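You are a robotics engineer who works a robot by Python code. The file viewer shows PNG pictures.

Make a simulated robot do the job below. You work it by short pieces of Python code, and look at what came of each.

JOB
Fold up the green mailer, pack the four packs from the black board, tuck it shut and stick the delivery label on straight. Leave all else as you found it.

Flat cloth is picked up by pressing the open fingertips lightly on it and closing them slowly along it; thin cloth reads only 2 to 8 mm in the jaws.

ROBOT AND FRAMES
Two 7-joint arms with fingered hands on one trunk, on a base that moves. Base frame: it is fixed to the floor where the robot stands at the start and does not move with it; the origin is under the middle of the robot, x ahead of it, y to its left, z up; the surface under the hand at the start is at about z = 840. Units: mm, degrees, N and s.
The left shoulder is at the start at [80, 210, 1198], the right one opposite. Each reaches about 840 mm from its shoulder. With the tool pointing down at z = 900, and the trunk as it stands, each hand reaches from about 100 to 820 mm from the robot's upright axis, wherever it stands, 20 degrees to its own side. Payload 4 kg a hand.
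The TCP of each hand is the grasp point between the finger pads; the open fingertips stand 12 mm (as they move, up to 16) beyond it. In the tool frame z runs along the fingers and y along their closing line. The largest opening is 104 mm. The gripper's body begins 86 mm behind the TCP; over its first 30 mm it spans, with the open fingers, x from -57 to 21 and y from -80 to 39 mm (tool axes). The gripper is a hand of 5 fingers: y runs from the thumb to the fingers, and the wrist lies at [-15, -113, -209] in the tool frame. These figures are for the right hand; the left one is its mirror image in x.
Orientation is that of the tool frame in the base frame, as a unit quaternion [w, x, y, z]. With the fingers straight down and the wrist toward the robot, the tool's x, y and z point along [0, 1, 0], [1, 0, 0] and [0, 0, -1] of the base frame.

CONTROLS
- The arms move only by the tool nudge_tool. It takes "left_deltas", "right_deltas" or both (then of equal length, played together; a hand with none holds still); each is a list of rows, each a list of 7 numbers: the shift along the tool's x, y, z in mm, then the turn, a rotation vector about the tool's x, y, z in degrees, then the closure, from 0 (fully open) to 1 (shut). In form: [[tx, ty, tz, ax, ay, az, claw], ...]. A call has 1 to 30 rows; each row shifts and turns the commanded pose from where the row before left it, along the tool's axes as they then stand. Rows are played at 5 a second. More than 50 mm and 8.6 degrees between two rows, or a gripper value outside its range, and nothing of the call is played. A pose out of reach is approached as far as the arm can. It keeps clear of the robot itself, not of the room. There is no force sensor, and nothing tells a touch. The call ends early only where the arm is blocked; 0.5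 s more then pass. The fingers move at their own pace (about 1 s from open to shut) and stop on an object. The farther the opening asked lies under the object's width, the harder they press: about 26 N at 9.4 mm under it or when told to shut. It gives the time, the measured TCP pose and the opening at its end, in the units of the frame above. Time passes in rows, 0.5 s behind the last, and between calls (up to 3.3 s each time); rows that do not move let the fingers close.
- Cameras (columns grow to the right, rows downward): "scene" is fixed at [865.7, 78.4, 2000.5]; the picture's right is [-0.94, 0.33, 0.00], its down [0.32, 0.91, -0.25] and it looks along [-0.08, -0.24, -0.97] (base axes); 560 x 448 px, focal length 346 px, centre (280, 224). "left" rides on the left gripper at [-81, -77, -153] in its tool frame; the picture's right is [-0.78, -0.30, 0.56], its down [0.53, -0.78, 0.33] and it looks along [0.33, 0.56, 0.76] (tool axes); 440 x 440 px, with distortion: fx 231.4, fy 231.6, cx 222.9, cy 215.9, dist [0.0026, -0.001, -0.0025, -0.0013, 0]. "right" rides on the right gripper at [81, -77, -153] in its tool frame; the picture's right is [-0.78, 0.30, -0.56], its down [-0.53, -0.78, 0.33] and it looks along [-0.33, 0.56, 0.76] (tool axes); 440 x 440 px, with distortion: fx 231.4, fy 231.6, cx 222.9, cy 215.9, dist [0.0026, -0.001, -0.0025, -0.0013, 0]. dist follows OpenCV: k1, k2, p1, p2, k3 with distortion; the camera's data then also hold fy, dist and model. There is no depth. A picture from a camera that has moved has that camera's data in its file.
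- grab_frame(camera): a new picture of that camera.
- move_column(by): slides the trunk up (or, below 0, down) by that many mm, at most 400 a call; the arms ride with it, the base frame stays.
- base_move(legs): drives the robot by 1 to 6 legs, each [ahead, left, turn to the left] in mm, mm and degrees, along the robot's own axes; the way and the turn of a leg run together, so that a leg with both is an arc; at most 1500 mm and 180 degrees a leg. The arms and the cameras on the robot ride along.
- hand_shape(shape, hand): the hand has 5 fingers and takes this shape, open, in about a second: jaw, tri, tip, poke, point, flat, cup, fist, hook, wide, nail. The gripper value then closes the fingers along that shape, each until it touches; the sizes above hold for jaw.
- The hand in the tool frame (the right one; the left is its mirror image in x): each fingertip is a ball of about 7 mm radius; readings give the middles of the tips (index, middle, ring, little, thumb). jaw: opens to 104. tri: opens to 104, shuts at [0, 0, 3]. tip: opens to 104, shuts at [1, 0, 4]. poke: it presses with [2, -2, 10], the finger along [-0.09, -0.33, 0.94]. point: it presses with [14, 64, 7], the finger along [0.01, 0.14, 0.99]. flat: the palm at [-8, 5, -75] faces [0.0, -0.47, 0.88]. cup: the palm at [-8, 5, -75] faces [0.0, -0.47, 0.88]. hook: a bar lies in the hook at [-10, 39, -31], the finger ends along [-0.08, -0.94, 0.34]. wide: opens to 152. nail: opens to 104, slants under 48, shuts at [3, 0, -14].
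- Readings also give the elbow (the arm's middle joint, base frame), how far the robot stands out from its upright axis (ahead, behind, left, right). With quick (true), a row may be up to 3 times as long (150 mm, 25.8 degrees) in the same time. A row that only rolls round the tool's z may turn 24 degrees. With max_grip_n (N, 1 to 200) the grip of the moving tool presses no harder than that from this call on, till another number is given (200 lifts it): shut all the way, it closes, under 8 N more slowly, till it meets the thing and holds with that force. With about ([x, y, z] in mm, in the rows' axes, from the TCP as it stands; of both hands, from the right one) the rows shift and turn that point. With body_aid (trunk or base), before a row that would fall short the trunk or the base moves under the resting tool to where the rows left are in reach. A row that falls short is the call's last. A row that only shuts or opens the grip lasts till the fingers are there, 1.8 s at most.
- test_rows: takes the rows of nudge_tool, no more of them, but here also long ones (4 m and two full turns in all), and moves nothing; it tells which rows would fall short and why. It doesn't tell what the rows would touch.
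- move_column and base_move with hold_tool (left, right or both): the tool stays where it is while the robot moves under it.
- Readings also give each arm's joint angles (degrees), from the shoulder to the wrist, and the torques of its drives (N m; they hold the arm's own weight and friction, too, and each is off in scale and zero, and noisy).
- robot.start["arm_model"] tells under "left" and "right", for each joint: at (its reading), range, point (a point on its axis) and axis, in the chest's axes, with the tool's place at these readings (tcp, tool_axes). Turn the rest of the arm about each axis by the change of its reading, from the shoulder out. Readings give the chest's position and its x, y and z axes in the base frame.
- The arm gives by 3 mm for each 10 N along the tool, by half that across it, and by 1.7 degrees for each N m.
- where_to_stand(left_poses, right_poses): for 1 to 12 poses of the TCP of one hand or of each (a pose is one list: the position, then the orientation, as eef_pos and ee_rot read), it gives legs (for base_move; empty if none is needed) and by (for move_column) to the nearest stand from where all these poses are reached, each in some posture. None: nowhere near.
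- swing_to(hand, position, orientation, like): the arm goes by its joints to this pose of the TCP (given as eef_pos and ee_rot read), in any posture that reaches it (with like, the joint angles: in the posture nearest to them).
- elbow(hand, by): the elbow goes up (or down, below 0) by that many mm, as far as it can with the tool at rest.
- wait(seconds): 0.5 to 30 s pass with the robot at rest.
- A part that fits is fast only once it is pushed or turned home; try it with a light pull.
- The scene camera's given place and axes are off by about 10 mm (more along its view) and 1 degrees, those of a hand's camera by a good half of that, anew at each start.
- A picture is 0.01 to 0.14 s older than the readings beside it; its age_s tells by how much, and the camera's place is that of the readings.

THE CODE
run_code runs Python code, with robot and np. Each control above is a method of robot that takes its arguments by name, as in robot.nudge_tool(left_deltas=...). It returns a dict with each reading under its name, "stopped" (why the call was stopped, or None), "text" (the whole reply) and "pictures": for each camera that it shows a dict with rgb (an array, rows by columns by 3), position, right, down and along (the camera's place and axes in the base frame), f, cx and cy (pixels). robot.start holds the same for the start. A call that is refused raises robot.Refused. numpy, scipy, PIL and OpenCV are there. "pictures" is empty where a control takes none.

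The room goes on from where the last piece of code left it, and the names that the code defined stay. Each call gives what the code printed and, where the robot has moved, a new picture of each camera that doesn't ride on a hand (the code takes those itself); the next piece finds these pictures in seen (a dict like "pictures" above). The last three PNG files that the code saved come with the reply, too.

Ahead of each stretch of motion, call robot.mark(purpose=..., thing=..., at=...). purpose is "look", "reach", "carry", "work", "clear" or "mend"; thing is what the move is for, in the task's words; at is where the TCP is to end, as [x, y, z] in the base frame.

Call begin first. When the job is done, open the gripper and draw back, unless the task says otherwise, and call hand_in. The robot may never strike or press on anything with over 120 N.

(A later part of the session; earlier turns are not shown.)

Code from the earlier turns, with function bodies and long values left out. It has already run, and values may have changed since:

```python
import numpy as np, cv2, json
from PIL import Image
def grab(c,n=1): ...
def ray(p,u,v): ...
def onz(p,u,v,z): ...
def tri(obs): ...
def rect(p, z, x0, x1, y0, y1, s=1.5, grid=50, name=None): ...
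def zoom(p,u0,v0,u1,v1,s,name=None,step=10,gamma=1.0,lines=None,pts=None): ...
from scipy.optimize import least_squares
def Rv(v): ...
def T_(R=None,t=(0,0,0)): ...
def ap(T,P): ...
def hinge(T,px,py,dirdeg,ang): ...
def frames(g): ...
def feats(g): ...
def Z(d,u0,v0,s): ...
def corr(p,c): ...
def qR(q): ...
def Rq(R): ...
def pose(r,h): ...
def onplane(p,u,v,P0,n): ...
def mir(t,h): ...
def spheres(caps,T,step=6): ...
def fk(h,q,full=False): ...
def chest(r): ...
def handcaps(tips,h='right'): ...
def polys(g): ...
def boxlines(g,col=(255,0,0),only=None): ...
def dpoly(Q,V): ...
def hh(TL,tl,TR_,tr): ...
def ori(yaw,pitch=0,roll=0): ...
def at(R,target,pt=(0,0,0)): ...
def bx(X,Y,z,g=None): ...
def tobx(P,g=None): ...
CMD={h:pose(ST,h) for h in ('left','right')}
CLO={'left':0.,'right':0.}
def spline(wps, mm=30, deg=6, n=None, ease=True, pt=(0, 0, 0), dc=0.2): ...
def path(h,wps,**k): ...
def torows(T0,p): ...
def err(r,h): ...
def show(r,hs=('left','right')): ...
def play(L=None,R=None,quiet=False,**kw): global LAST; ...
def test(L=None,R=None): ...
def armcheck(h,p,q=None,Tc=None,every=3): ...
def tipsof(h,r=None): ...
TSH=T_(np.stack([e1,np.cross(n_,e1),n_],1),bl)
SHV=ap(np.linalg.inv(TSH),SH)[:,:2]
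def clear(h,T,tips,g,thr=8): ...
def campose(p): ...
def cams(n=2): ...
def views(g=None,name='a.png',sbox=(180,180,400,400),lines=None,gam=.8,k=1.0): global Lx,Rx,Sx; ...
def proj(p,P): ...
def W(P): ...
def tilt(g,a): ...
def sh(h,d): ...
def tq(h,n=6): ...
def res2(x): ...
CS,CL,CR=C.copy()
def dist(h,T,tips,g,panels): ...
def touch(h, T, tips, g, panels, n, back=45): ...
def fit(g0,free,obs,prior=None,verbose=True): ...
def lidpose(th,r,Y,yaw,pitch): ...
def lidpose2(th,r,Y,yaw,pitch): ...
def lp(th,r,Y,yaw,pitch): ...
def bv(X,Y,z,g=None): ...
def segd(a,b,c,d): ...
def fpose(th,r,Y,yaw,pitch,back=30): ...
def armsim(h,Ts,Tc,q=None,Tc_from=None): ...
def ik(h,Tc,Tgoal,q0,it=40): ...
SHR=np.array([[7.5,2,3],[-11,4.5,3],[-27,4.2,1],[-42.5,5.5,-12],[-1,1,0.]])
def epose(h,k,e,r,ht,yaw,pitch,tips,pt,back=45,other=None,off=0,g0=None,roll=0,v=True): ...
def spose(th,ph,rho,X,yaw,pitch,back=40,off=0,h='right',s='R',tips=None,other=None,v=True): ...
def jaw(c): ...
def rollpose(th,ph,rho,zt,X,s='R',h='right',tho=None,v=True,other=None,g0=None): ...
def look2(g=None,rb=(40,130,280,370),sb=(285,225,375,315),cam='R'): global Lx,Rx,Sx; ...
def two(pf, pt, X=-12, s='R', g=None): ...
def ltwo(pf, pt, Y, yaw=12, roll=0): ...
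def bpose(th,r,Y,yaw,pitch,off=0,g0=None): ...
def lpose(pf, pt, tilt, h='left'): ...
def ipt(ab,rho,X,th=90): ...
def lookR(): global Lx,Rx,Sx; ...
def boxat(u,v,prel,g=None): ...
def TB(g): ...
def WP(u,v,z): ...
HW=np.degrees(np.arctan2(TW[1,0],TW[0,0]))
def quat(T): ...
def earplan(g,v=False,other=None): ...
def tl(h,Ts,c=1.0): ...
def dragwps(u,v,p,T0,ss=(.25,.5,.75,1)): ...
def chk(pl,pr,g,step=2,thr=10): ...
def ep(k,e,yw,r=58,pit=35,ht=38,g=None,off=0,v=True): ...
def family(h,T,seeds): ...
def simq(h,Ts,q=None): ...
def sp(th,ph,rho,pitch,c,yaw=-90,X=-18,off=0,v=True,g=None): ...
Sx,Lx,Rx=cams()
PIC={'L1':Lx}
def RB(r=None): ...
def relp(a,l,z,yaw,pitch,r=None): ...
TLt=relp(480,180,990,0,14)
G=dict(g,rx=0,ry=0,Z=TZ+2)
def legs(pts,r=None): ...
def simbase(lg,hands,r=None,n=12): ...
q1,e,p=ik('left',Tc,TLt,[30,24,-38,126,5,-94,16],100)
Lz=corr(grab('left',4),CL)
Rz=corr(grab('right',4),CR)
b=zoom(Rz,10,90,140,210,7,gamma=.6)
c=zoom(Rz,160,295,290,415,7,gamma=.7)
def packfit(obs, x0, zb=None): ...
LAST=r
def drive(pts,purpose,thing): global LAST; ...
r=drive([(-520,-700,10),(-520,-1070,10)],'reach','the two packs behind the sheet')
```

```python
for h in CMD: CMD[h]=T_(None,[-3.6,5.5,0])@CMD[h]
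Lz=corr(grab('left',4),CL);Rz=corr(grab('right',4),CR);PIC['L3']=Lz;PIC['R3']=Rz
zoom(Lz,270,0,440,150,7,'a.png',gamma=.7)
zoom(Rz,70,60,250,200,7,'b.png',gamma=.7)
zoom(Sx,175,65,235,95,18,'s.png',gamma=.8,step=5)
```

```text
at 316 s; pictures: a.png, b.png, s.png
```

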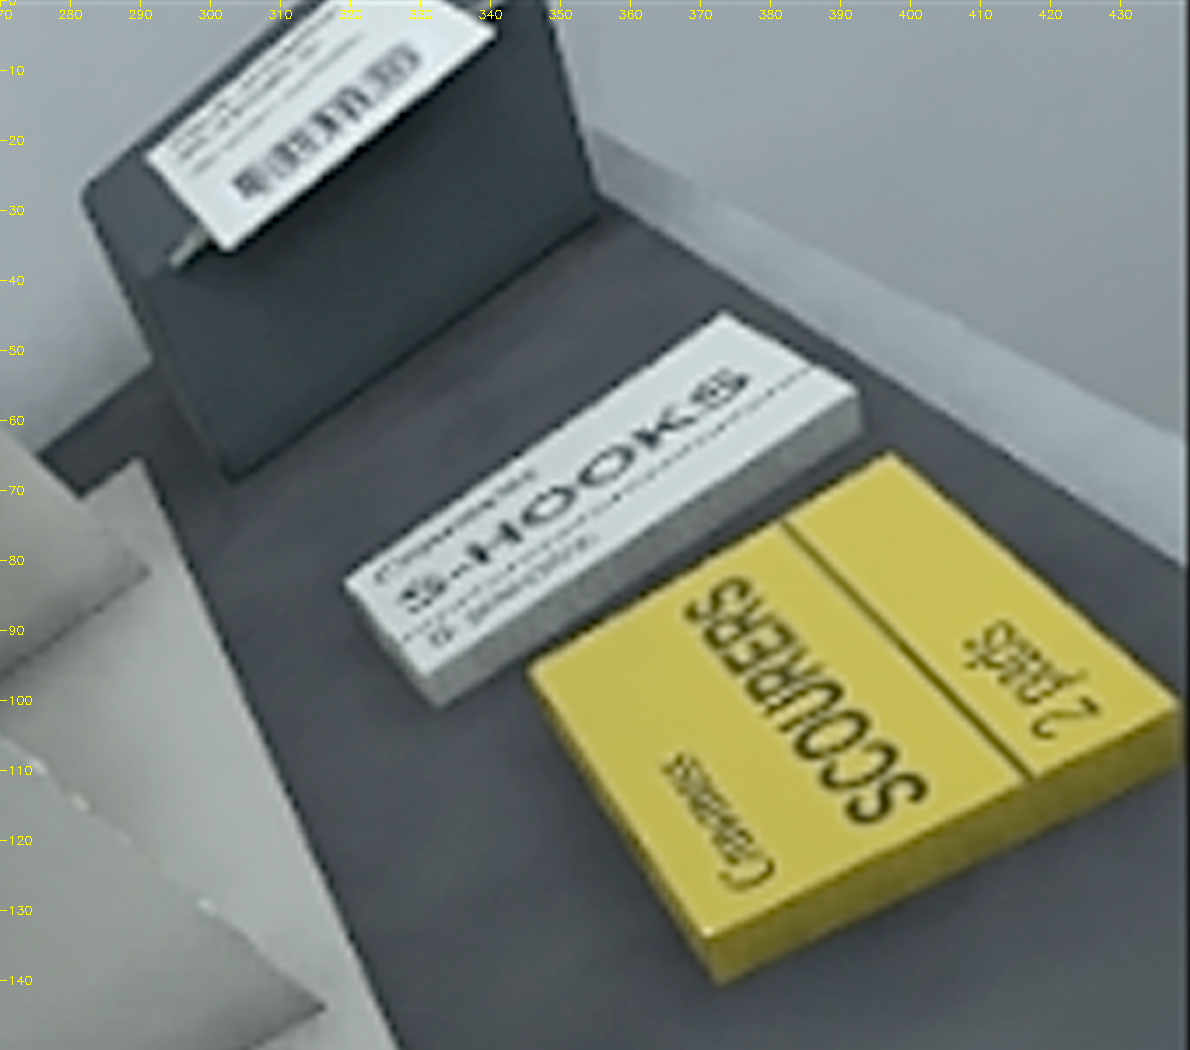

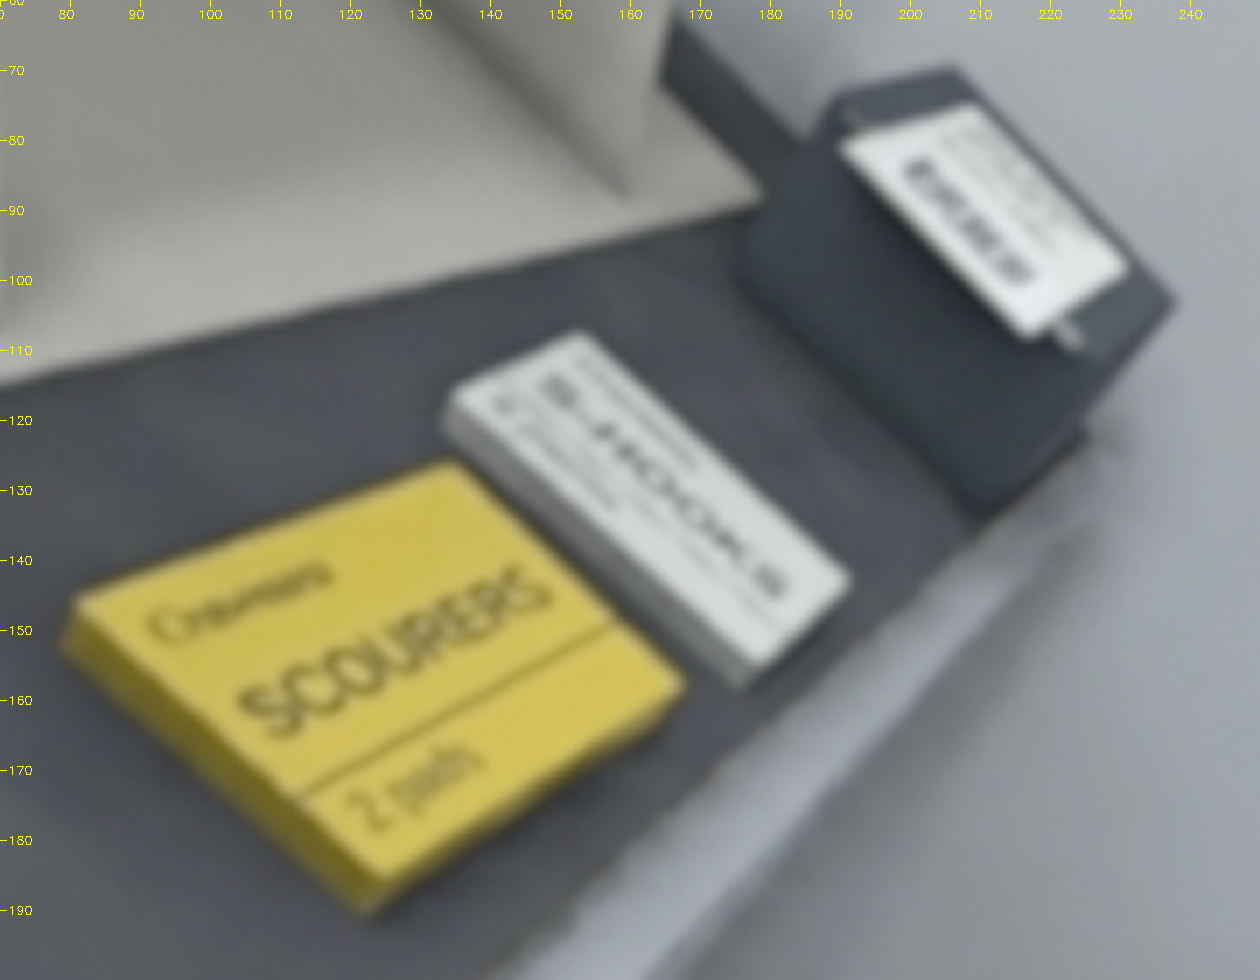

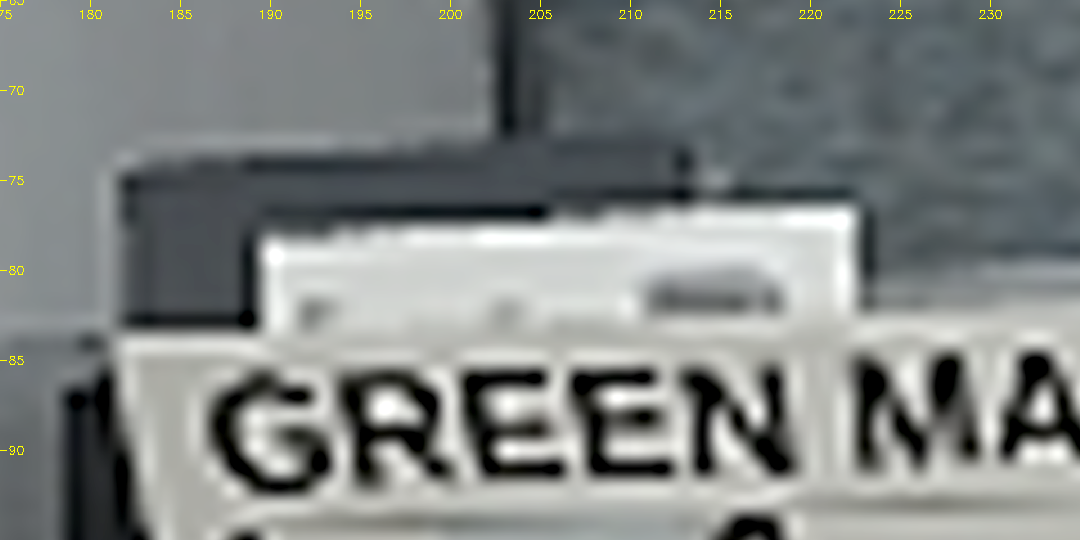

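```python
ye,yec=packfit([(Lz,Z(dict(A=(527,667),B=(890,450),C=(1182,708),D=(708,935),d=(720,985)),270,0,7)),(Rz,Z(dict(A=(452,461),B=(686,684),C=(385,875),D=(76,602),d=(60,652),c=(365,914)),70,60,7))],[160,-1000,0,110,85,861,846])
wh,whc=packfit([(Lz,Z(dict(A=(344,583),B=(723,311),C=(857,390),D=(428,674),d=(440,708),c=(863,430)),270,0,7)),(Rz,Z(dict(A=(582,330),B=(852,579),C=(756,664),D=(452,388),d=(442,428),c=(740,692)),70,60,7))],[280,-1000,0,50,120,858,846])
def t2(a,b,s=None):
    o=[(Lz,270+a[0]/7,a[1]/7)] if a else []
    if b:o+=[(Rz,70+b[0]/7,60+b[1]/7)]
    if s:o+=[(Sx,175+s[0]/18,65+s[1]/18)]
    P,e=tri(o);return W(P).round(1),e
print('label near-left',t2((228,251),(840,146)))
print('label near-right',t2((495,33),(1027,338),(860,205)))
print('label far-left',t2((146,155),(975,103)))
print('label far-right',t2(None,(1132,268),(258,238)))
print('disp far-left top',t2((80,195),(955,65)))
print('disp far-right top',t2(None,(1178,303),(120,175)))
print('disp near-left top',t2((135,280),(838,95)))
print('disp near-left bot',t2((232,485),(742,278)))
print('disp near-right bot',t2((600,213),(985,518)))
print('disp near-right top',t2(None,(1092,362),(692,140)))
print('roller L',t2((175,262),(850,117)),'R',t2(None,(1072,340),(718,180)))
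print('foot far',t2((138,460),(765,200)))
print('rib far',t2((150,572),(628,200)))
```

```text
u,v,ang,L,W,top,bot [  168.9 -1013.6    -3.1   116.5    75.1   859.7   846.6] sd [1.3 0.4 0.4 1.8 0.8 1.1 1.4] rms 0.32
u,v,ang,L,W,top,bot [  289.5 -1011.      1.7    67.    100.2   857.7   847. ] sd [2.1 0.5 0.7 2.5 1.1 1.3 1.4] rms 0.39
label near-left (array([ 401.7, -972.4,  921.5]), [[-0.1, -0.1], [-0.1, 0.1]])
label near-right (array([  404. , -1050.9,   921.7]), [[1.1, -1.6], [0.6, -0.3], [0.2, 1.2]])
label far-left (array([ 519.7, -973.4,  923.2]), [[-0.3, -0.5], [-0.3, 0.4]])
label far-right (array([  521.3, -1053.4,   925. ]), [[0.8, 0.0], [0.3, 0.6]])
disp far-left top (array([ 552.7, -952.9,  917.8]), [[-0.2, -0.4], [-0.2, 0.4]])
disp far-right top (array([  548.7, -1072.9,   920.5]), [[0.9, 0.0], [0.3, 0.7]])
disp near-left top (array([ 449.2, -951.2,  915.8]), [[0.0, 0.1], [0.0, -0.0]])
disp near-left bot (array([ 457. , -953. ,  840.4]), [[-0.2, -0.4], [-0.2, 0.4]])
disp near-right bot (array([  447.8, -1072. ,   844.1]), [[-0.2, -0.3], [-0.2, 0.2]])
disp near-right top (array([  435.9, -1070.4,   920.6]), [[1.3, 0.0], [0.4, 0.9]])
roller L (array([ 434.4, -961.9,  918. ]), [[-0.2, -0.3], [-0.2, 0.2]]) R (array([  431.3, -1060.7,   922. ]), [[1.0, 0.0], [0.3, 0.7]])
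foot far (array([ 507.3, -932. ,  846.8]), [[-0.1, -0.2], [-0.1, 0.2]])
rib far (array([ 423. , -918.2,  848. ]), [[-0.2, -0.4], [-0.2, 0.4]])
at 316 s; pictures: none, as the robot has not moved
```

```python
def sheetd(P,Rr):
    return (dpoly(ap(np.linalg.inv(TSH),P),SHV)-Rr).min()
def armsheet(p):
    P=np.r_[np.linspace(p[1],p[3],12),np.linspace(p[3],p[5],14)];return round(sheetd(P,np.r_[np.full(12,58.),np.linspace(55,45,14)]))
def standT(u,v,hr): return T_(Rv([0,0,hr+HW]),WP(u,v,0))
def chestat(u,v,hr,dz=0): return T_(None,[0,0,dz])@standT(u,v,hr)@np.linalg.inv(RB())@chest(LAST)
def simarm(h,Ts,Tc,T0=None,q=None,tips=None,g=None,thr=25):
    q=np.array(q if q is not None else LAST[h+'_joint angles'],float);T0=CMD[h] if T0 is None else T0
    for T in Ts:
        w=999;em=0
        for Ti,c in spline([(T0,0),(T,0)],mm=20,deg=5,ease=False): q,e,p=ik(h,Tc,Ti,q);w=min(w,armsheet(p));em=max(em,e)
        print('    ',h[0],q.round().astype(int).tolist(),'e',round(em),'elb',W(p[3]).round(),'arm-sheet',w,clear(h,T,jaw(.3) if tips is None else tips,g or G,thr));T0=T
    return q
Tw=at(ori(HW+wh[2],1),WP(wh[0],wh[1],857),(4,0,0))
Ty=at(ori(HW+ye[2]+90,1),WP(ye[0],ye[1],857.5),(-6,0,0))
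for st in [(-410,-1160,0),(-400,-1190,8)]:
    lg=legs([(-500,st[1],st[2]),st]);print(st,np.round(lg),simbase(lg,{'left':(CMD['left'],jaw(.1)),'right':(CMD['right'],SHR)}))
    D=standT(*st)@np.linalg.inv(RB());Tc2=chestat(*st)
    simarm('left',[T_(None,[0,0,60])@Tw,Tw],Tc2,D@CMD['left'])
    simarm('right',[T_(None,[0,0,60])@Ty,Ty],Tc2,D@CMD['right'])
```

```text
(-410, -1160, 0) [[  7. -80. -10.]
 [ 90.  -0.   0.]] ({'left sheet': 46, 'right sheet': 293}, array([ -410., -1160.,     0.]), {'left': array([  66., -975.,  990.]), 'right': array([   66., -1335.,   990.])})
     l [22, 76, -82, 56, 49, -59, 43] e 0 elb [ -66. -820. 1123.] arm-sheet -7 {}
     l [20, 71, -84, 52, 46, -52, 44] e 0 elb [ -71. -829. 1096.] arm-sheet -9 {'table': ('tc', 6.2)}
     r [-13, 69, -43, 35, 70, -72, -54] e 0 elb [  -61. -1316.  1078.] arm-sheet 198 {}
     r [-15, 66, -43, 29, 71, -66, -60] e 0 elb [  -70. -1310.  1061.] arm-sheet 198 {'table': ('tc', 6.7)}
(-400, -1190, 8) [[  -4. -110.   -2.]
 [  99.  -14.    0.]] ({'left sheet': 28, 'right sheet': 290}, array([ -400., -1190.,     0.]), {'left': array([  46., -940.,  990.]), 'right': array([   96., -1297.,   990.])})
     l [13, 77, -81, 49, 53, -56, 37] e 0 elb [ -84. -845. 1128.] arm-sheet 7 {}
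     l [11, 72, -83, 44, 50, -49, 37] e 0 elb [ -87. -856. 1102.] arm-sheet 5 {'table': ('tc', 6.2)}
     r [-5, 64, -42, 47, 65, -73, -46] e 0 elb [  -34. -1338.  1053.] arm-sheet 198 {}
     r [-6, 60, -43, 42, 65, -67, -51] e 0 elb [  -46. -1336.  1034.] arm-sheet 198 {'table': ('tc', 6.7)}
at 316 s; pictures: none, as the robot has not moved
```

```python
qlow=[30,24,-38,126,5,-94,15]
for st in [(-395,-1165,0),(-385,-1190,5)]:
    lg=legs([(-500,st[1],st[2]),st]);print(st,np.round(lg),simbase(lg,{'left':(CMD['left'],jaw(.1)),'right':(CMD['right'],SHR)}))
    D=standT(*st)@np.linalg.inv(RB());Tc2=chestat(*st)
    simarm('left',[T_(None,[0,0,60])@Tw,Tw],Tc2,D@CMD['left'],q=qlow)
    simarm('right',[T_(None,[0,0,60])@Ty,Ty],Tc2,D@CMD['right'])
```

```text
(-395, -1165, 0) [[  6. -85. -10.]
 [105.  -0.   0.]] ({'left sheet': 48, 'right sheet': 293}, array([ -395., -1165.,     0.]), {'left': array([  81., -980.,  990.]), 'right': array([   81., -1340.,   990.])})
     l [12, 55, -36, 62, 16, -73, 23] e 0 elb [ -84. -891. 1013.] arm-sheet 31 {}
     l [12, 51, -37, 57, 14, -65, 24] e 0 elb [-100. -895.  994.] arm-sheet 39 {'table': ('tc', 6.2)}
     r [-12, 67, -44, 41, 69, -73, -50] e 0 elb [  -50. -1327.  1068.] arm-sheet 198 {}
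     r [-14, 63, -44, 35, 69, -66, -56] e 0 elb [  -60. -1322.  1050.] arm-sheet 198 {'table': ('tc', 6.7)}
(-385, -1190, 5) [[  -1. -110.   -5.]
 [ 115.  -10.    0.]] ({'left sheet': 36, 'right sheet': 292}, array([ -385., -1190.,     0.]), {'left': array([  73., -964.,  990.]), 'right': array([  104., -1323.,   990.])})
     l [9, 57, -37, 59, 18, -71, 21] e 0 elb [ -91. -901. 1020.] arm-sheet 35 {}
     l [8, 52, -38, 55, 16, -63, 21] e 0 elb [-105. -905. 1001.] arm-sheet 41 {'table': ('tc', 6.2)}
     r [-8, 64, -44, 48, 65, -73, -44] e 0 elb [  -30. -1343.  1054.] arm-sheet 198 {}
     r [-9, 60, -44, 43, 65, -66, -50] e 0 elb [  -42. -1341.  1034.] arm-sheet 198 {'table': ('tc', 6.7)}
at 316 s; pictures: none, as the robot has not moved
```

```python
for st in [(-360,-1245,5),(-345,-1275,10)]:
    lg=legs([(-490,st[1]-5,st[2]),st]);print(st,np.round(lg),simbase(lg,{'left':(CMD['left'],jaw(.1)),'right':(CMD['right'],SHR)}))
    D=standT(*st)@np.linalg.inv(RB());Tc2=chestat(*st)
    simarm('left',[T_(None,[0,0,60])@Tw,Tw],Tc2,D@CMD['left'],q=qlow)
    simarm('left',[T_(None,[0,0,60])@Tw,Tw],Tc2,D@CMD['left'])
    simarm('right',[T_(None,[0,0,60])@Ty,Ty],Tc2,D@CMD['right'])
```

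```text
(-360, -1245, 5) [[   1. -171.   -5.]
 [ 130.   -6.    0.]] ({'left sheet': 83, 'right sheet': 296}, array([ -360., -1245.,     0.]), {'left': array([   98., -1019.,   990.]), 'right': array([  130., -1378.,   990.])})
     l [17, 52, -35, 67, 20, -74, 15] e 0 elb [ -92. -930. 1000.] arm-sheet 48 {}
     l [17, 47, -37, 63, 18, -66, 14] e 0 elb [-109. -936.  981.] arm-sheet 55 {'table': ('tc', 6.2)}
     l [32, 75, -83, 67, 51, -59, 38] e 0 elb [ -78. -836. 1117.] arm-sheet 0 {}
     l [31, 69, -87, 63, 47, -52, 39] e 0 elb [ -82. -845. 1090.] arm-sheet 0 {'table': ('tc', 6.2)}
     r [-15, 66, -45, 44, 64, -69, -40] e 0 elb [   -8. -1364.  1062.] arm-sheet 198 {}
     r [-17, 62, -46, 39, 65, -62, -45] e 0 elb [  -20. -1362.  1043.] arm-sheet 198 {'table': ('tc', 6.7)}
(-345, -1275, 10) [[ -12. -200.   -0.]
 [ 144.  -20.    0.]] ({'left sheet': 76, 'right sheet': 295}, array([ -345., -1275.,     0.]), {'left': array([   92., -1010.,   990.]), 'right': array([  154., -1364.,   990.])})
     l [15, 53, -36, 65, 22, -73, 12] e 0 elb [ -97. -944. 1005.] arm-sheet 53 {}
     l [15, 48, -37, 61, 20, -64, 11] e 0 elb [-113. -950.  986.] arm-sheet 59 {'table': ('tc', 6.2)}
     l [29, 75, -83, 65, 54, -57, 34] e 0 elb [ -89. -854. 1119.] arm-sheet 10 {}
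     l [28, 70, -86, 61, 50, -50, 35] e 0 elb [ -92. -863. 1092.] arm-sheet 10 {'table': ('tc', 6.2)}
     r [-12, 64, -45, 49, 61, -69, -34] e 0 elb [   16. -1378.  1052.] arm-sheet 198 {}
     r [-13, 59, -46, 45, 61, -62, -39] e 0 elb [    4. -1378.  1033.] arm-sheet 198 {'table': ('tc', 6.7)}
at 316 s; pictures: none, as the robot has not moved
```

```python
robot.mark(purpose='reach',thing='white pack (S-hooks)',at=Tw[:3,3].tolist())
r=robot.elbow(hand='left',by=-175);LAST=r;show(r,['left'])
r=drive([(-490,-1265,8),(-355,-1260,8)],'reach','white and yellow packs')
Lz=corr(grab('left',4),CL);Rz=corr(grab('right',4),CR);Sx=corr(grab('scene',1),CS);PIC['L4']=Lz;PIC['R4']=Rz
def pk(c): return [(np.array([c[k] for k in 'ABCDA']),(255,0,0)),(np.array([c[k] for k in 'abcda']),(0,0,255))]
ln=pk(yec)+pk(whc)
a=zoom(Lz,0,0,440,440,2,step=40,gamma=.8,lines=ln);b=zoom(Rz,0,0,440,440,2,step=40,gamma=.8,lines=ln)
Image.fromarray(np.hstack([a,b])).save('a.png')
```

```text
left tcp [369.6, -384.7, 989.8] err [-0.1 -0.8 -0.2] [-0.2  0.2  0.1] gap 94.0 q [38, 26, -46, 126, 7, -94, 19] elbW [-402. -758.  921.]
stopped None base W [ -362. -1260.     0.] 7.4
left tcp [483.1, -617.3, 990.1] err [2.7 2.1 0.1] [0.  0.1 0.5] gap 94.0 q [38, 26, -46, 126, 7, -94, 19] elbW [-236. -944.  926.]
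right tcp [443.1, -973.6, 991.1] err [4.7 3.3 1.1] [0.3 0.2 0.5] gap 0.0 q [30, 25, -39, 126, 5, -95, 16] elbW [ -158. -1508.   920.]
at 327 s; pictures: scene, a.png
```

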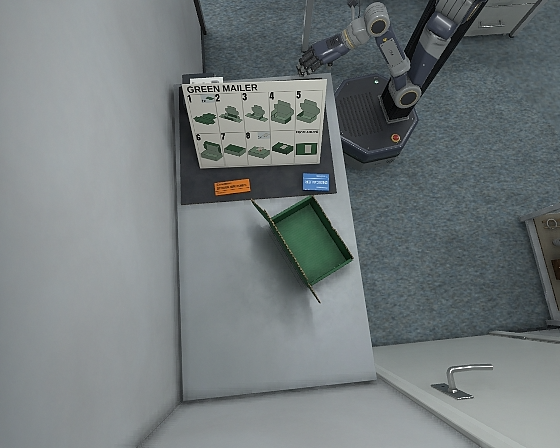

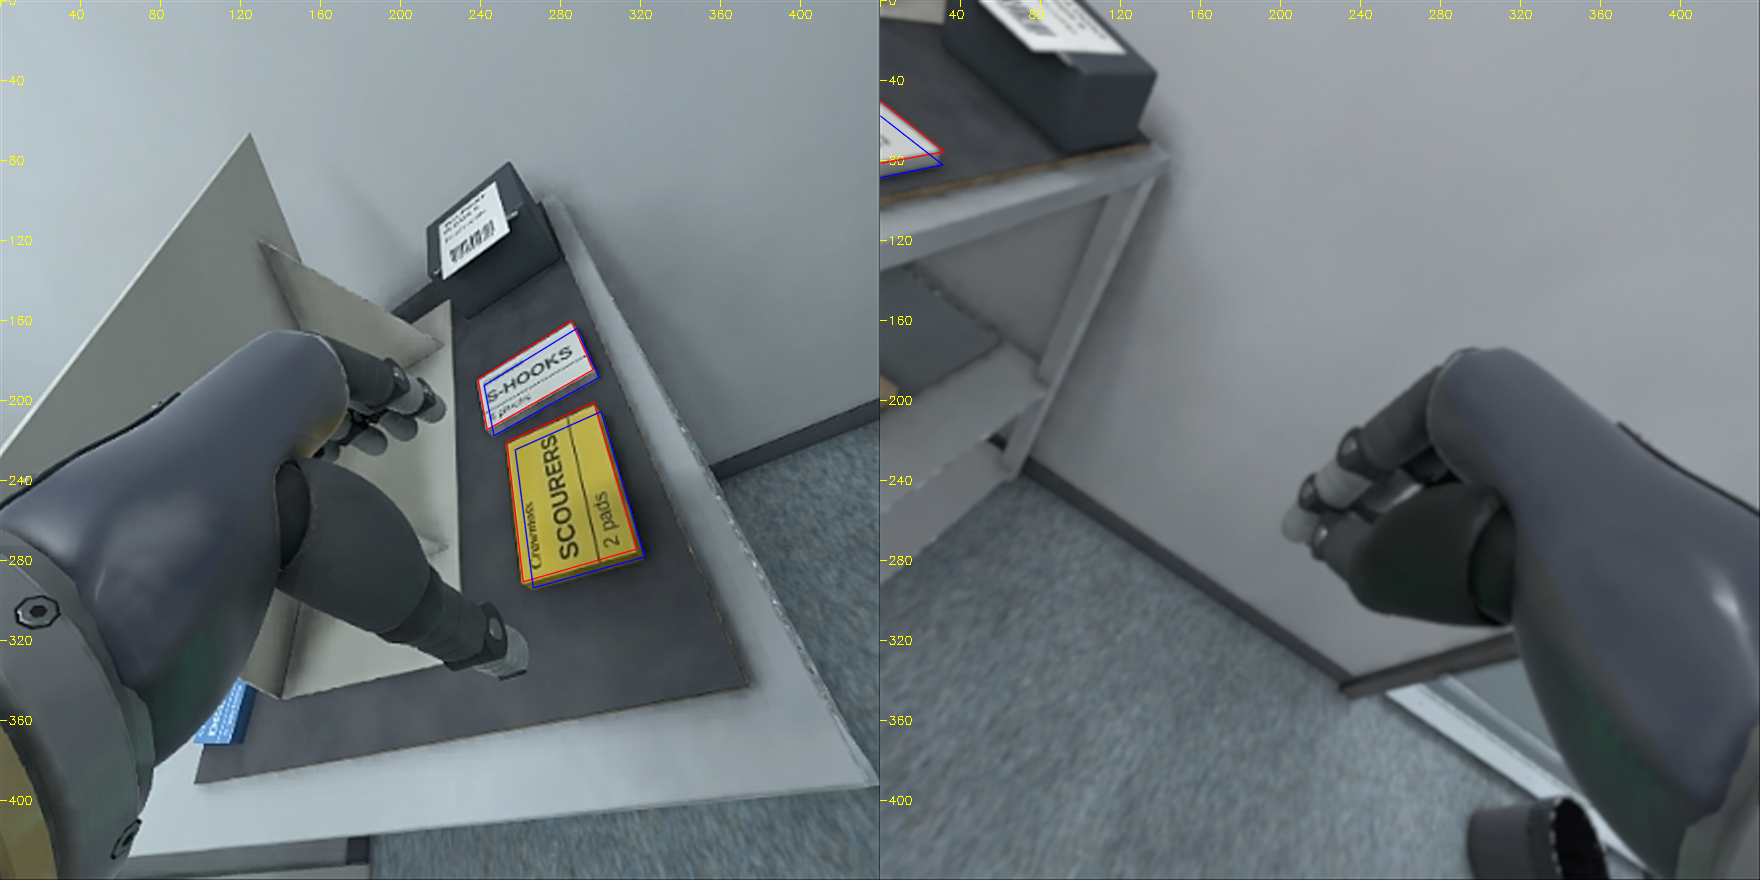

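```python
def resync(r=None):
    r=r or LAST
    for h in CMD: CMD[h]=T_(None,[0,0,-0.4])@pose(r,h)
resync();Tc=chest(LAST)
Tw1=T_(None,[0,0,32])@Tw
TRs=at(ori(HW+78,6),WP(160,-1270,945))
pl=path('left',[(at(ori(HW+3,5),WP(240,-1013,935)),0.15),(Tw1,0.18)],mm=26,deg=6)
pr=path('right',[(TRs,0.05)],n=max(len(pl),12))
simarm('left',[Tw1],Tc);simarm('right',[TRs],Tc);chk(pl,pr,G,step=4)
robot.mark(purpose='reach',thing='white pack (S-hooks)',at=Tw[:3,3].tolist())
r=play(pl,pr,max_grip_n=14)
Lz=corr(grab('left',3),CL);Rz=corr(grab('right',3),CR);PIC['L5']=Lz;PIC['R5']=Rz
def tp(h): return [(P,7,(0,255,255)) for P in ap(pose(LAST,h),np.array(LAST[h+'_fingertips']))]
a=zoom(Lz,0,0,440,440,2,step=40,gamma=.8,lines=ln,pts=tp('left'));b=zoom(Rz,0,0,440,440,2,step=40,gamma=.8,lines=ln,pts=tp('left'))
Image.fromarray(np.hstack([a,b])).save('a.png')
print(W(ap(pose(LAST,'left'),np.array(LAST['left_fingertips']))).round(1))
```

```text
l [18, 54, -44, 63, 25, -67, 16] e 0 elb [-104. -925. 1008.] arm-sheet 52 {}
     r [25, 44, -37, 87, 61, -91, -42] e 0 elb [  -69. -1526.   971.] arm-sheet 473 {}
0 {} {} ('cam', 'cam', 147)
4 {} {} ('cam', 'palm', 190)
8 {} {} ('cam', 'f0a', 135)
11 {} {} ('cam', 'f1a', 110)
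left tcp [677.8, -667.2, 889.8] err [0.2 1.7 0.8] [-0.1  0.   0.1] gap 86.6 q [17, 52, -40, 64, 23, -69, 15] elbW [-107. -931. 1002.]
right tcp [490.9, -885.9, 942.8] err [ 1.1 -1.2 -2.2] [-0.1  0.   0.1] gap 97.2 q [26, 44, -38, 88, 62, -91, -41] elbW [  -69. -1528.   971.]
[[  338.8 -1017.6   886.7]
 [  338.5 -1001.2   886.2]
 [  339.7  -985.7   890.9]
 [  338.4  -969.    905.8]
 [  238.  -1014.6   886.1]]
at 331 s; pictures: scene, a.png
```

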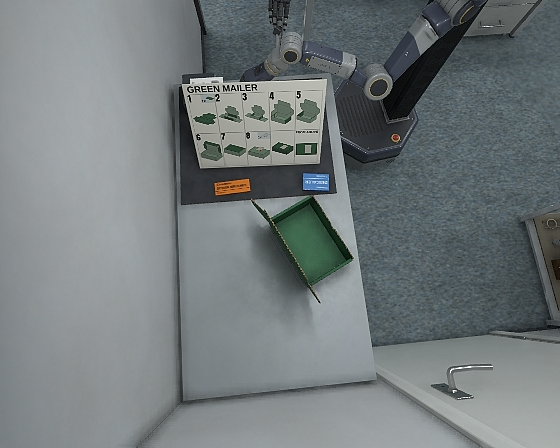

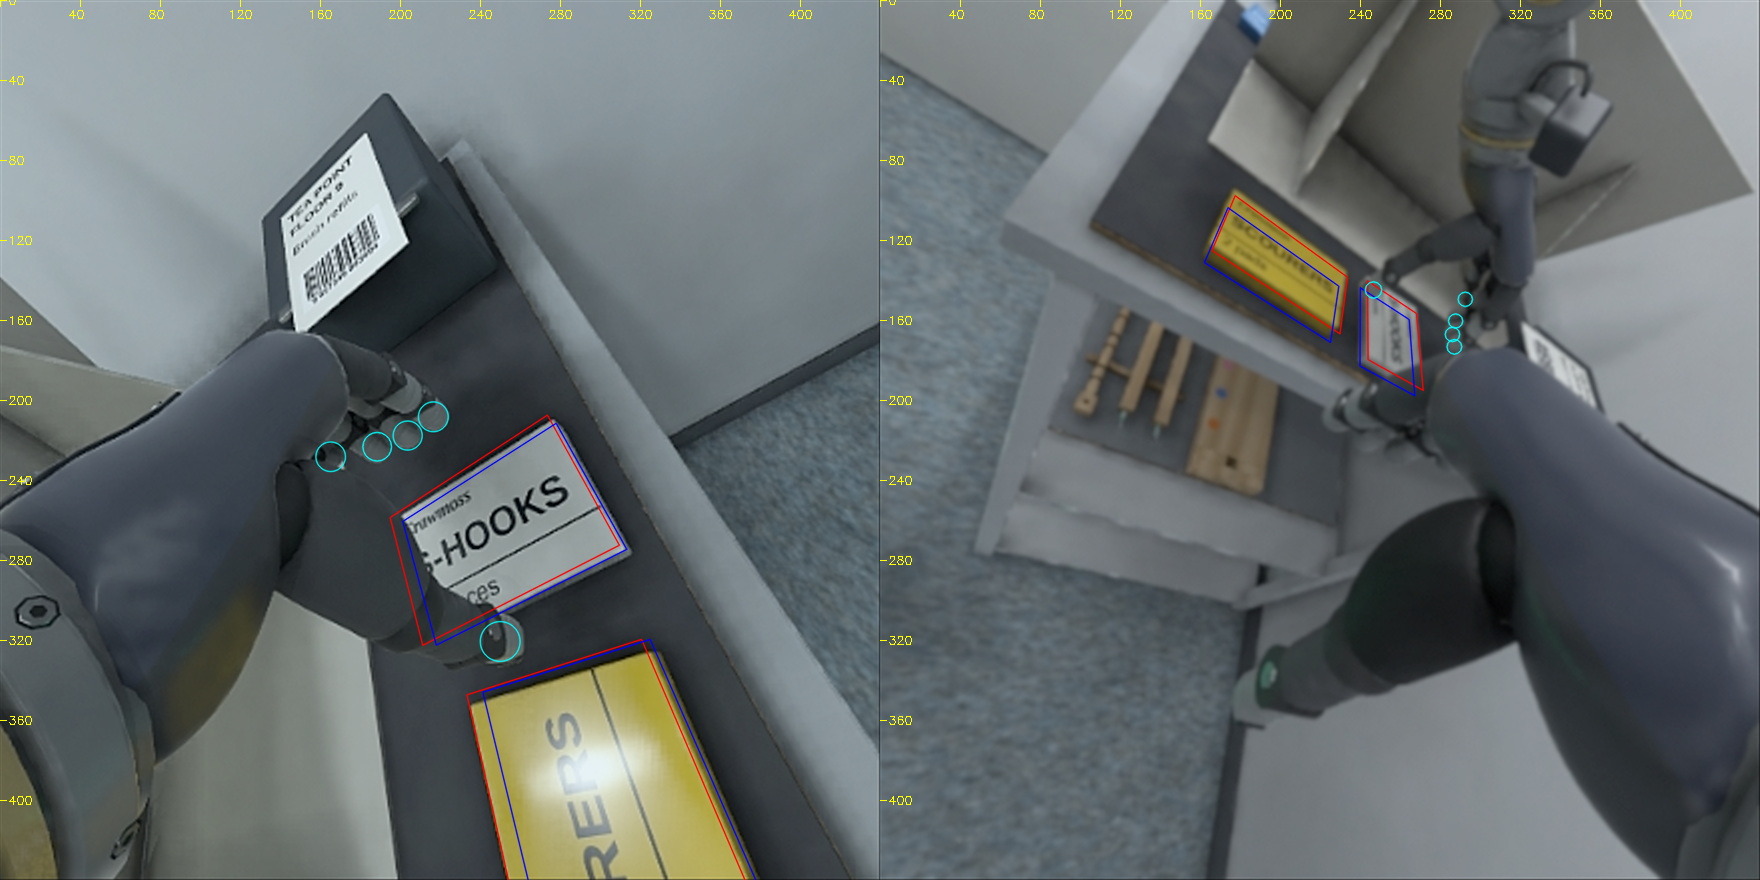

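```python
zoom(Lz,185,195,345,375,6,'a.png',gamma=.8)
zoom(Rz,150,85,290,205,7,'b.png',gamma=.8)
zoom(Lz,120,35,260,175,7,'s.png',gamma=.7)
```

```text
at 331 s; pictures: a.png, b.png, s.png
```

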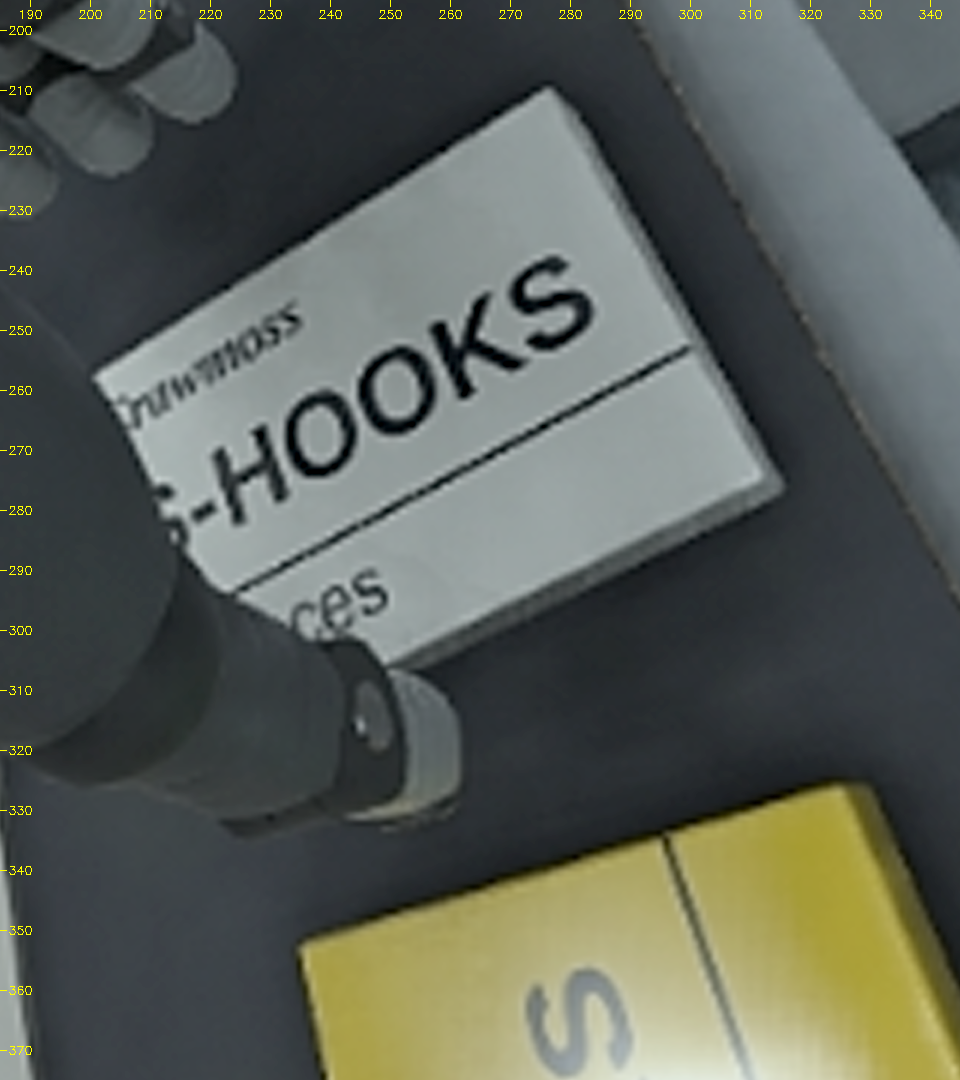

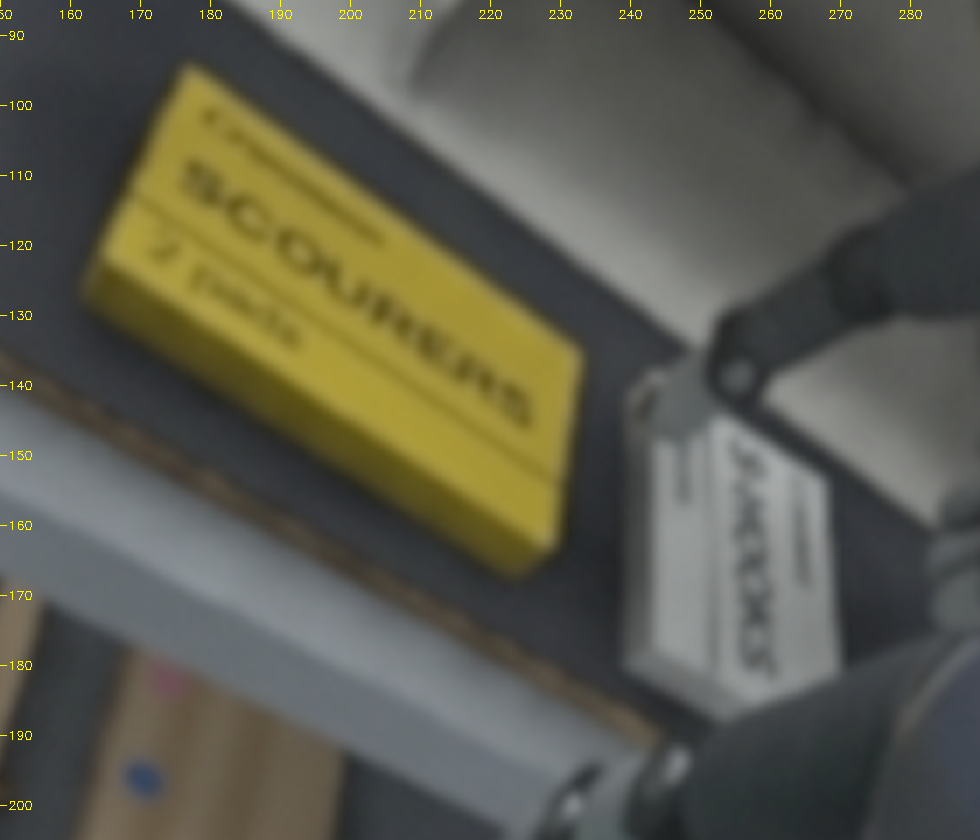

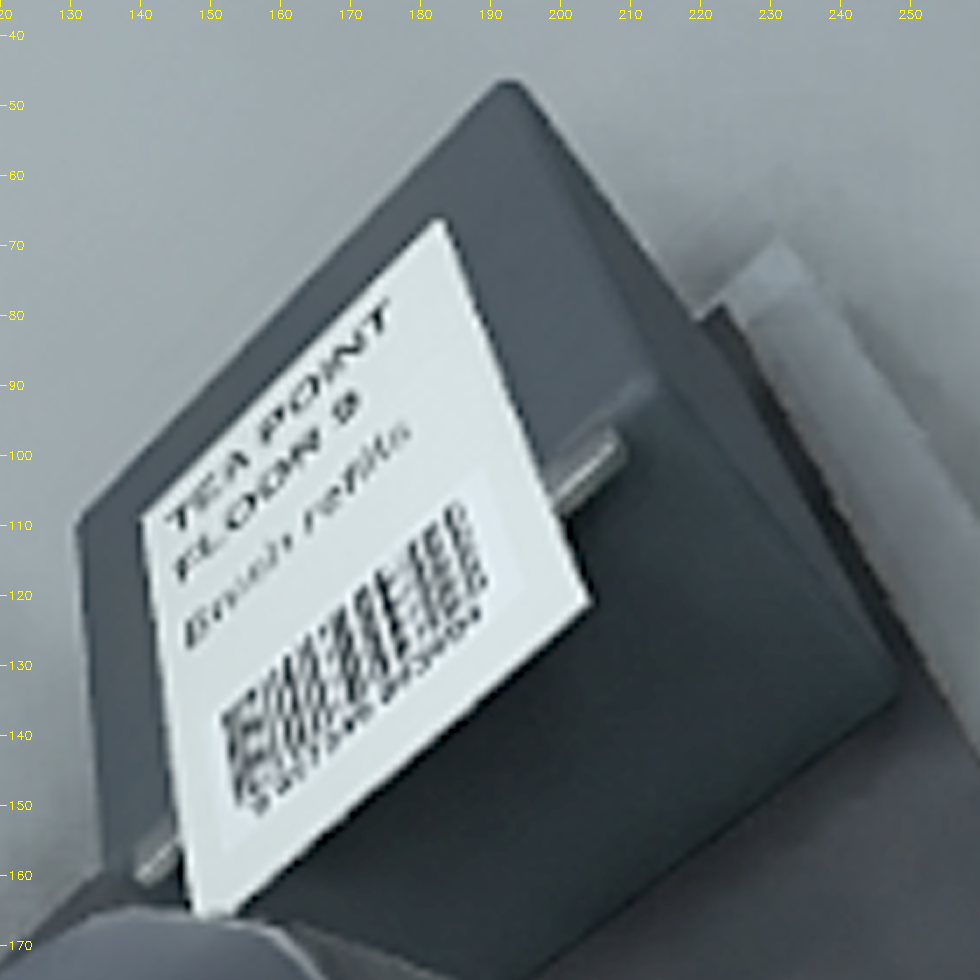

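```python
L3,R3=PIC['L3'],PIC['R3']
wh,whc=packfit([(L3,Z(dict(A=(344,583),B=(723,311),C=(857,390),D=(428,674),d=(440,708),c=(863,430)),270,0,7)),(R3,Z(dict(A=(582,330),B=(852,579),C=(756,664),D=(452,388),d=(442,428),c=(740,692)),70,60,7)),
  (Lz,Z(dict(B=(549,86),C=(762,474),c=(785,488)),185,195,6)),(Rz,Z(dict(A=(826,484),c=(625,667),C=(655,652)),150,85,7))],wh)
ye,yec=packfit([(L3,Z(dict(A=(527,667),B=(890,450),C=(1182,708),D=(708,935),d=(720,985)),270,0,7)),(R3,Z(dict(A=(452,461),B=(686,684),C=(385,875),D=(76,602),d=(60,652),c=(365,914)),70,60,7)),
  (Lz,Z(dict(A=(298,944),B=(840,783)),185,195,6)),(Rz,Z(dict(A=(582,354),B=(556,545),b=(516,580),C=(106,250),c=(82,292),D=(188,63)),150,85,7))],ye)
Tw=at(ori(HW+wh[2],1),WP(wh[0],wh[1]-1,wh[6]+10),(4,0,0))
print(W(Tw[:3,3]))
pl=path('left',[(Tw,0.2)],n=4)+[(Tw,0.32),(Tw,0.6),(Tw,0.6),(Tw,0.6)]
r=play(pl,max_grip_n=14)
print(W(ap(pose(LAST,'left'),np.array(LAST['left_fingertips']))).round(1))
views(None,sbox=(160,0,400,200))
```

```text
u,v,ang,L,W,top,bot [  286.6 -1011.4     1.4    65.5   100.8   859.1   848.1] sd [0.8 0.4 0.5 1.1 0.8 0.8 1. ] rms 0.72
u,v,ang,L,W,top,bot [  165.4 -1013.7    -3.6   115.     74.2   862.6   849.8] sd [0.4 0.4 0.3 0.7 0.7 0.6 1.1] rms 0.9
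[  286.7 -1016.4   858.1]
left tcp [673.9, -669.3, 859.8] err [-0.6  0.3  1.7] [-0.   0.3  0.2] gap 60.3 q [17, 50, -41, 62, 22, -65, 14] elbW [-114. -936.  992.]
[[  319.2 -1021.4   855.9]
 [  319.1 -1004.5   855.8]
 [  318.2  -987.8   860.5]
 [  315.3  -972.2   872.7]
 [  243.4 -1017.7   855.9]]
at 333 s; pictures: scene, a.png, s.png
```

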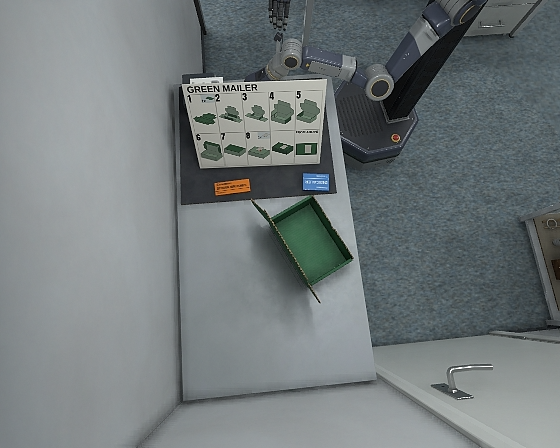

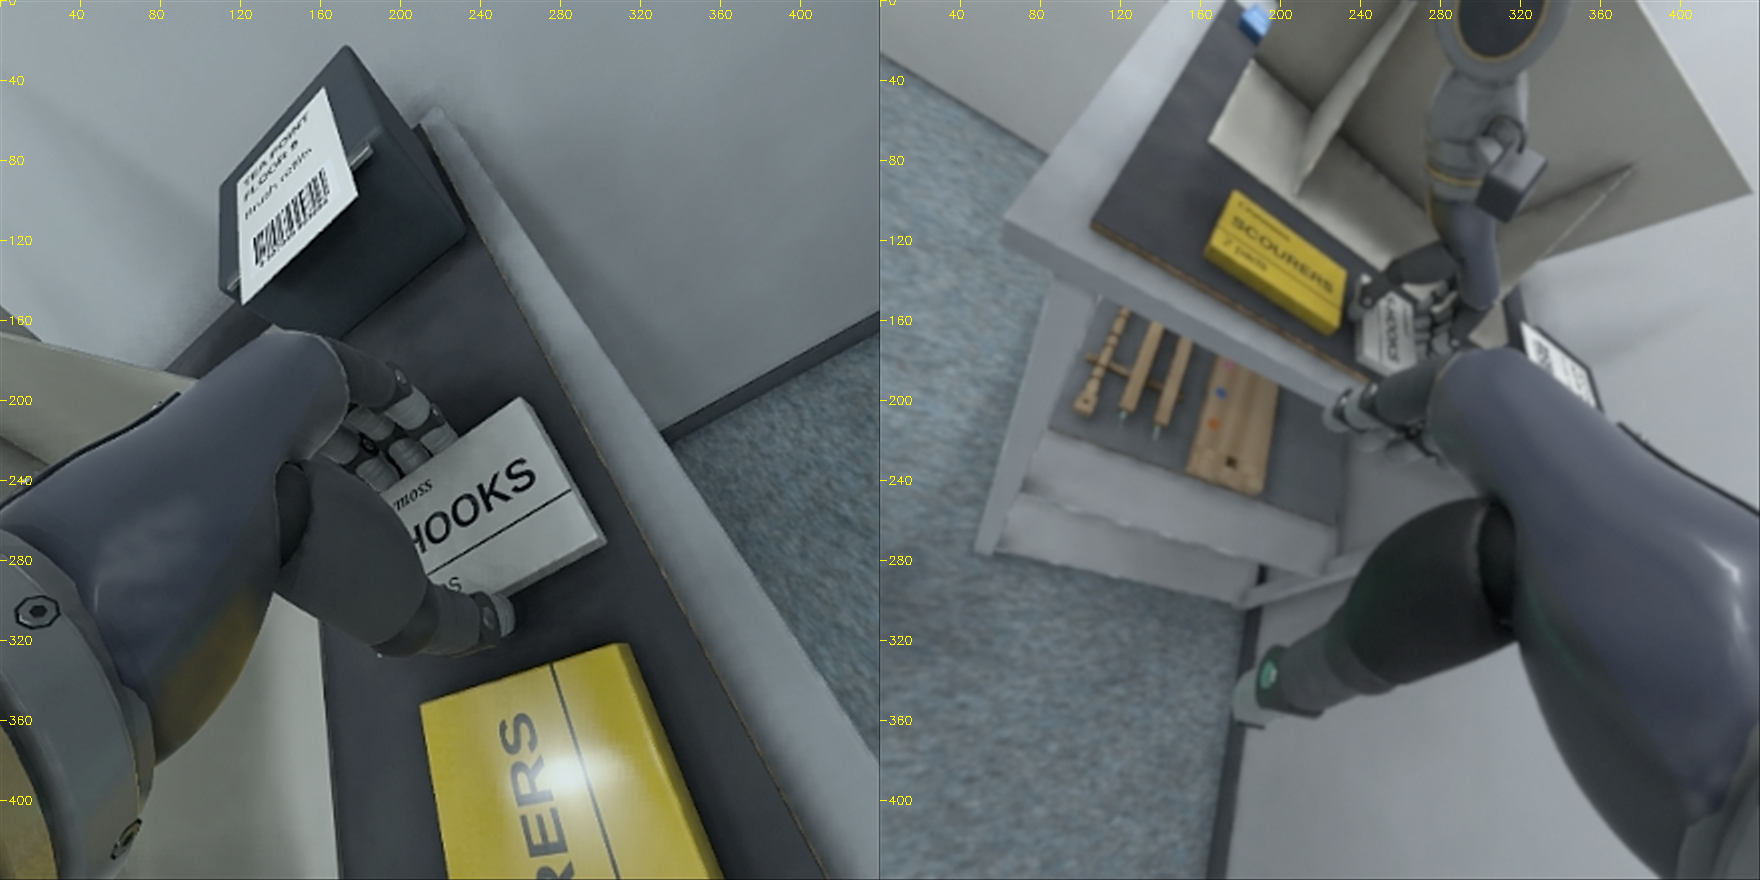

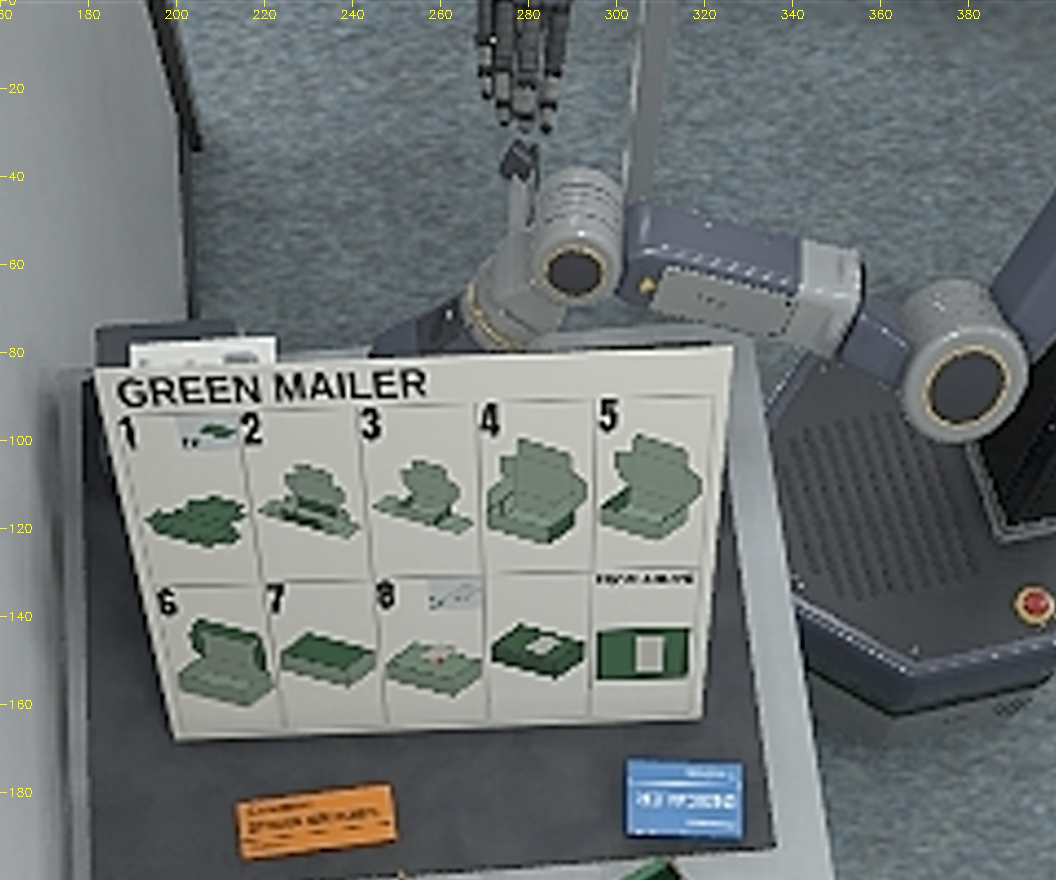

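```python
HOLD={}
def packT(x): return T_(Rv([0,0,HW+x[2]]),WP(x[0],x[1],x[6]))   # frame at the bottom centre
whx=wh.copy();whx[0]=281.3;HOLD['left']=np.linalg.inv(pose(LAST,'left'))@packT(whx)
TLc=relp(462,222,975,0,12)
Ty=at(ori(HW+ye[2]+90,1),WP(ye[0]-1,ye[1],858.5),(-6,0,0))
pl=path('left',[sh('left',[0,0,30]),at(ori(HW+3,4),WP(215,-1012,935)),TLc],mm=26)
pr=[(CMD['right'],CLO['right'])]*7+path('right',[(at(ori(HW+84,3),WP(159,-1090,925)),.06),(T_(None,[0,0,34])@Ty,.06),(Ty,.08)],mm=26)
print(len(pl),len(pr));chk(pl,pr,G,step=3);simarm('left',[TLc],Tc);simarm('right',[T_(None,[0,0,34])@Ty,Ty],Tc)
if min(hh(pl[min(i,len(pl)-1)][0],jaw(.4),pr[i][0],jaw(.06))[2] for i in range(len(pr)))>25:
    robot.mark(purpose='reach',thing='yellow pack (scourers)',at=Ty[:3,3].tolist())
    r=play(pl,pr+[(Ty,.24),(Ty,.52),(Ty,.52),(Ty,.52)],max_grip_n=14)
    print(W(ap(pose(LAST,'right'),np.array(LAST['right_fingertips']))).round(1))
    views(None,sbox=(160,0,400,200))
```

```text
12 20
0 {} {} ('cam', 'f1a', 102)
3 {} {} ('cam', 'f0a', 121)
6 {} {} ('cam', 'palm', 155)
9 {} {} ('f0c', 'f0b', 152)
12 {} {} ('f0c', 'f0b', 103)
15 {} {} ('f0c', 'f0a', 50)
18 {} {} ('f0c', 'palm', 40)
19 {} {'table': ('tc', 7.5)} ('f0c', 'palm', 46)
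     l [41, 20, -39, 127, 11, -93, 8] e 0 elb [-259. -964.  910.] arm-sheet 67 {}
     r [-14, 63, -46, 45, 62, -66, -38] e 0 elb [   -6. -1372.  1048.] arm-sheet 198 {}
     r [-15, 61, -46, 42, 63, -62, -41] e 0 elb [  -12. -1371.  1038.] arm-sheet 199 {'table': ('tc', 7.7)}
left tcp [471.5, -580.6, 977.4] err [0.9 0.8 2.4] [-0.1  0.1  0. ] gap 58.3 q [44, 22, -43, 128, 12, -94, 10] elbW [-260. -956.  914.]
right tcp [551.4, -637.4, 860.1] err [ 0.6 -2.   1.6] [-0.4  0.1 -0.2] gap 70.2 q [-15, 60, -42, 43, 59, -64, -41] elbW [  -17. -1369.  1033.]
[[  155.6  -975.5   857. ]
 [  173.9  -974.6   856.7]
 [  190.4  -976.9   860.4]
 [  204.8  -981.1   872.4]
 [  155.9 -1059.7   856.4]]
at 339 s; pictures: scene, a.png, s.png
```

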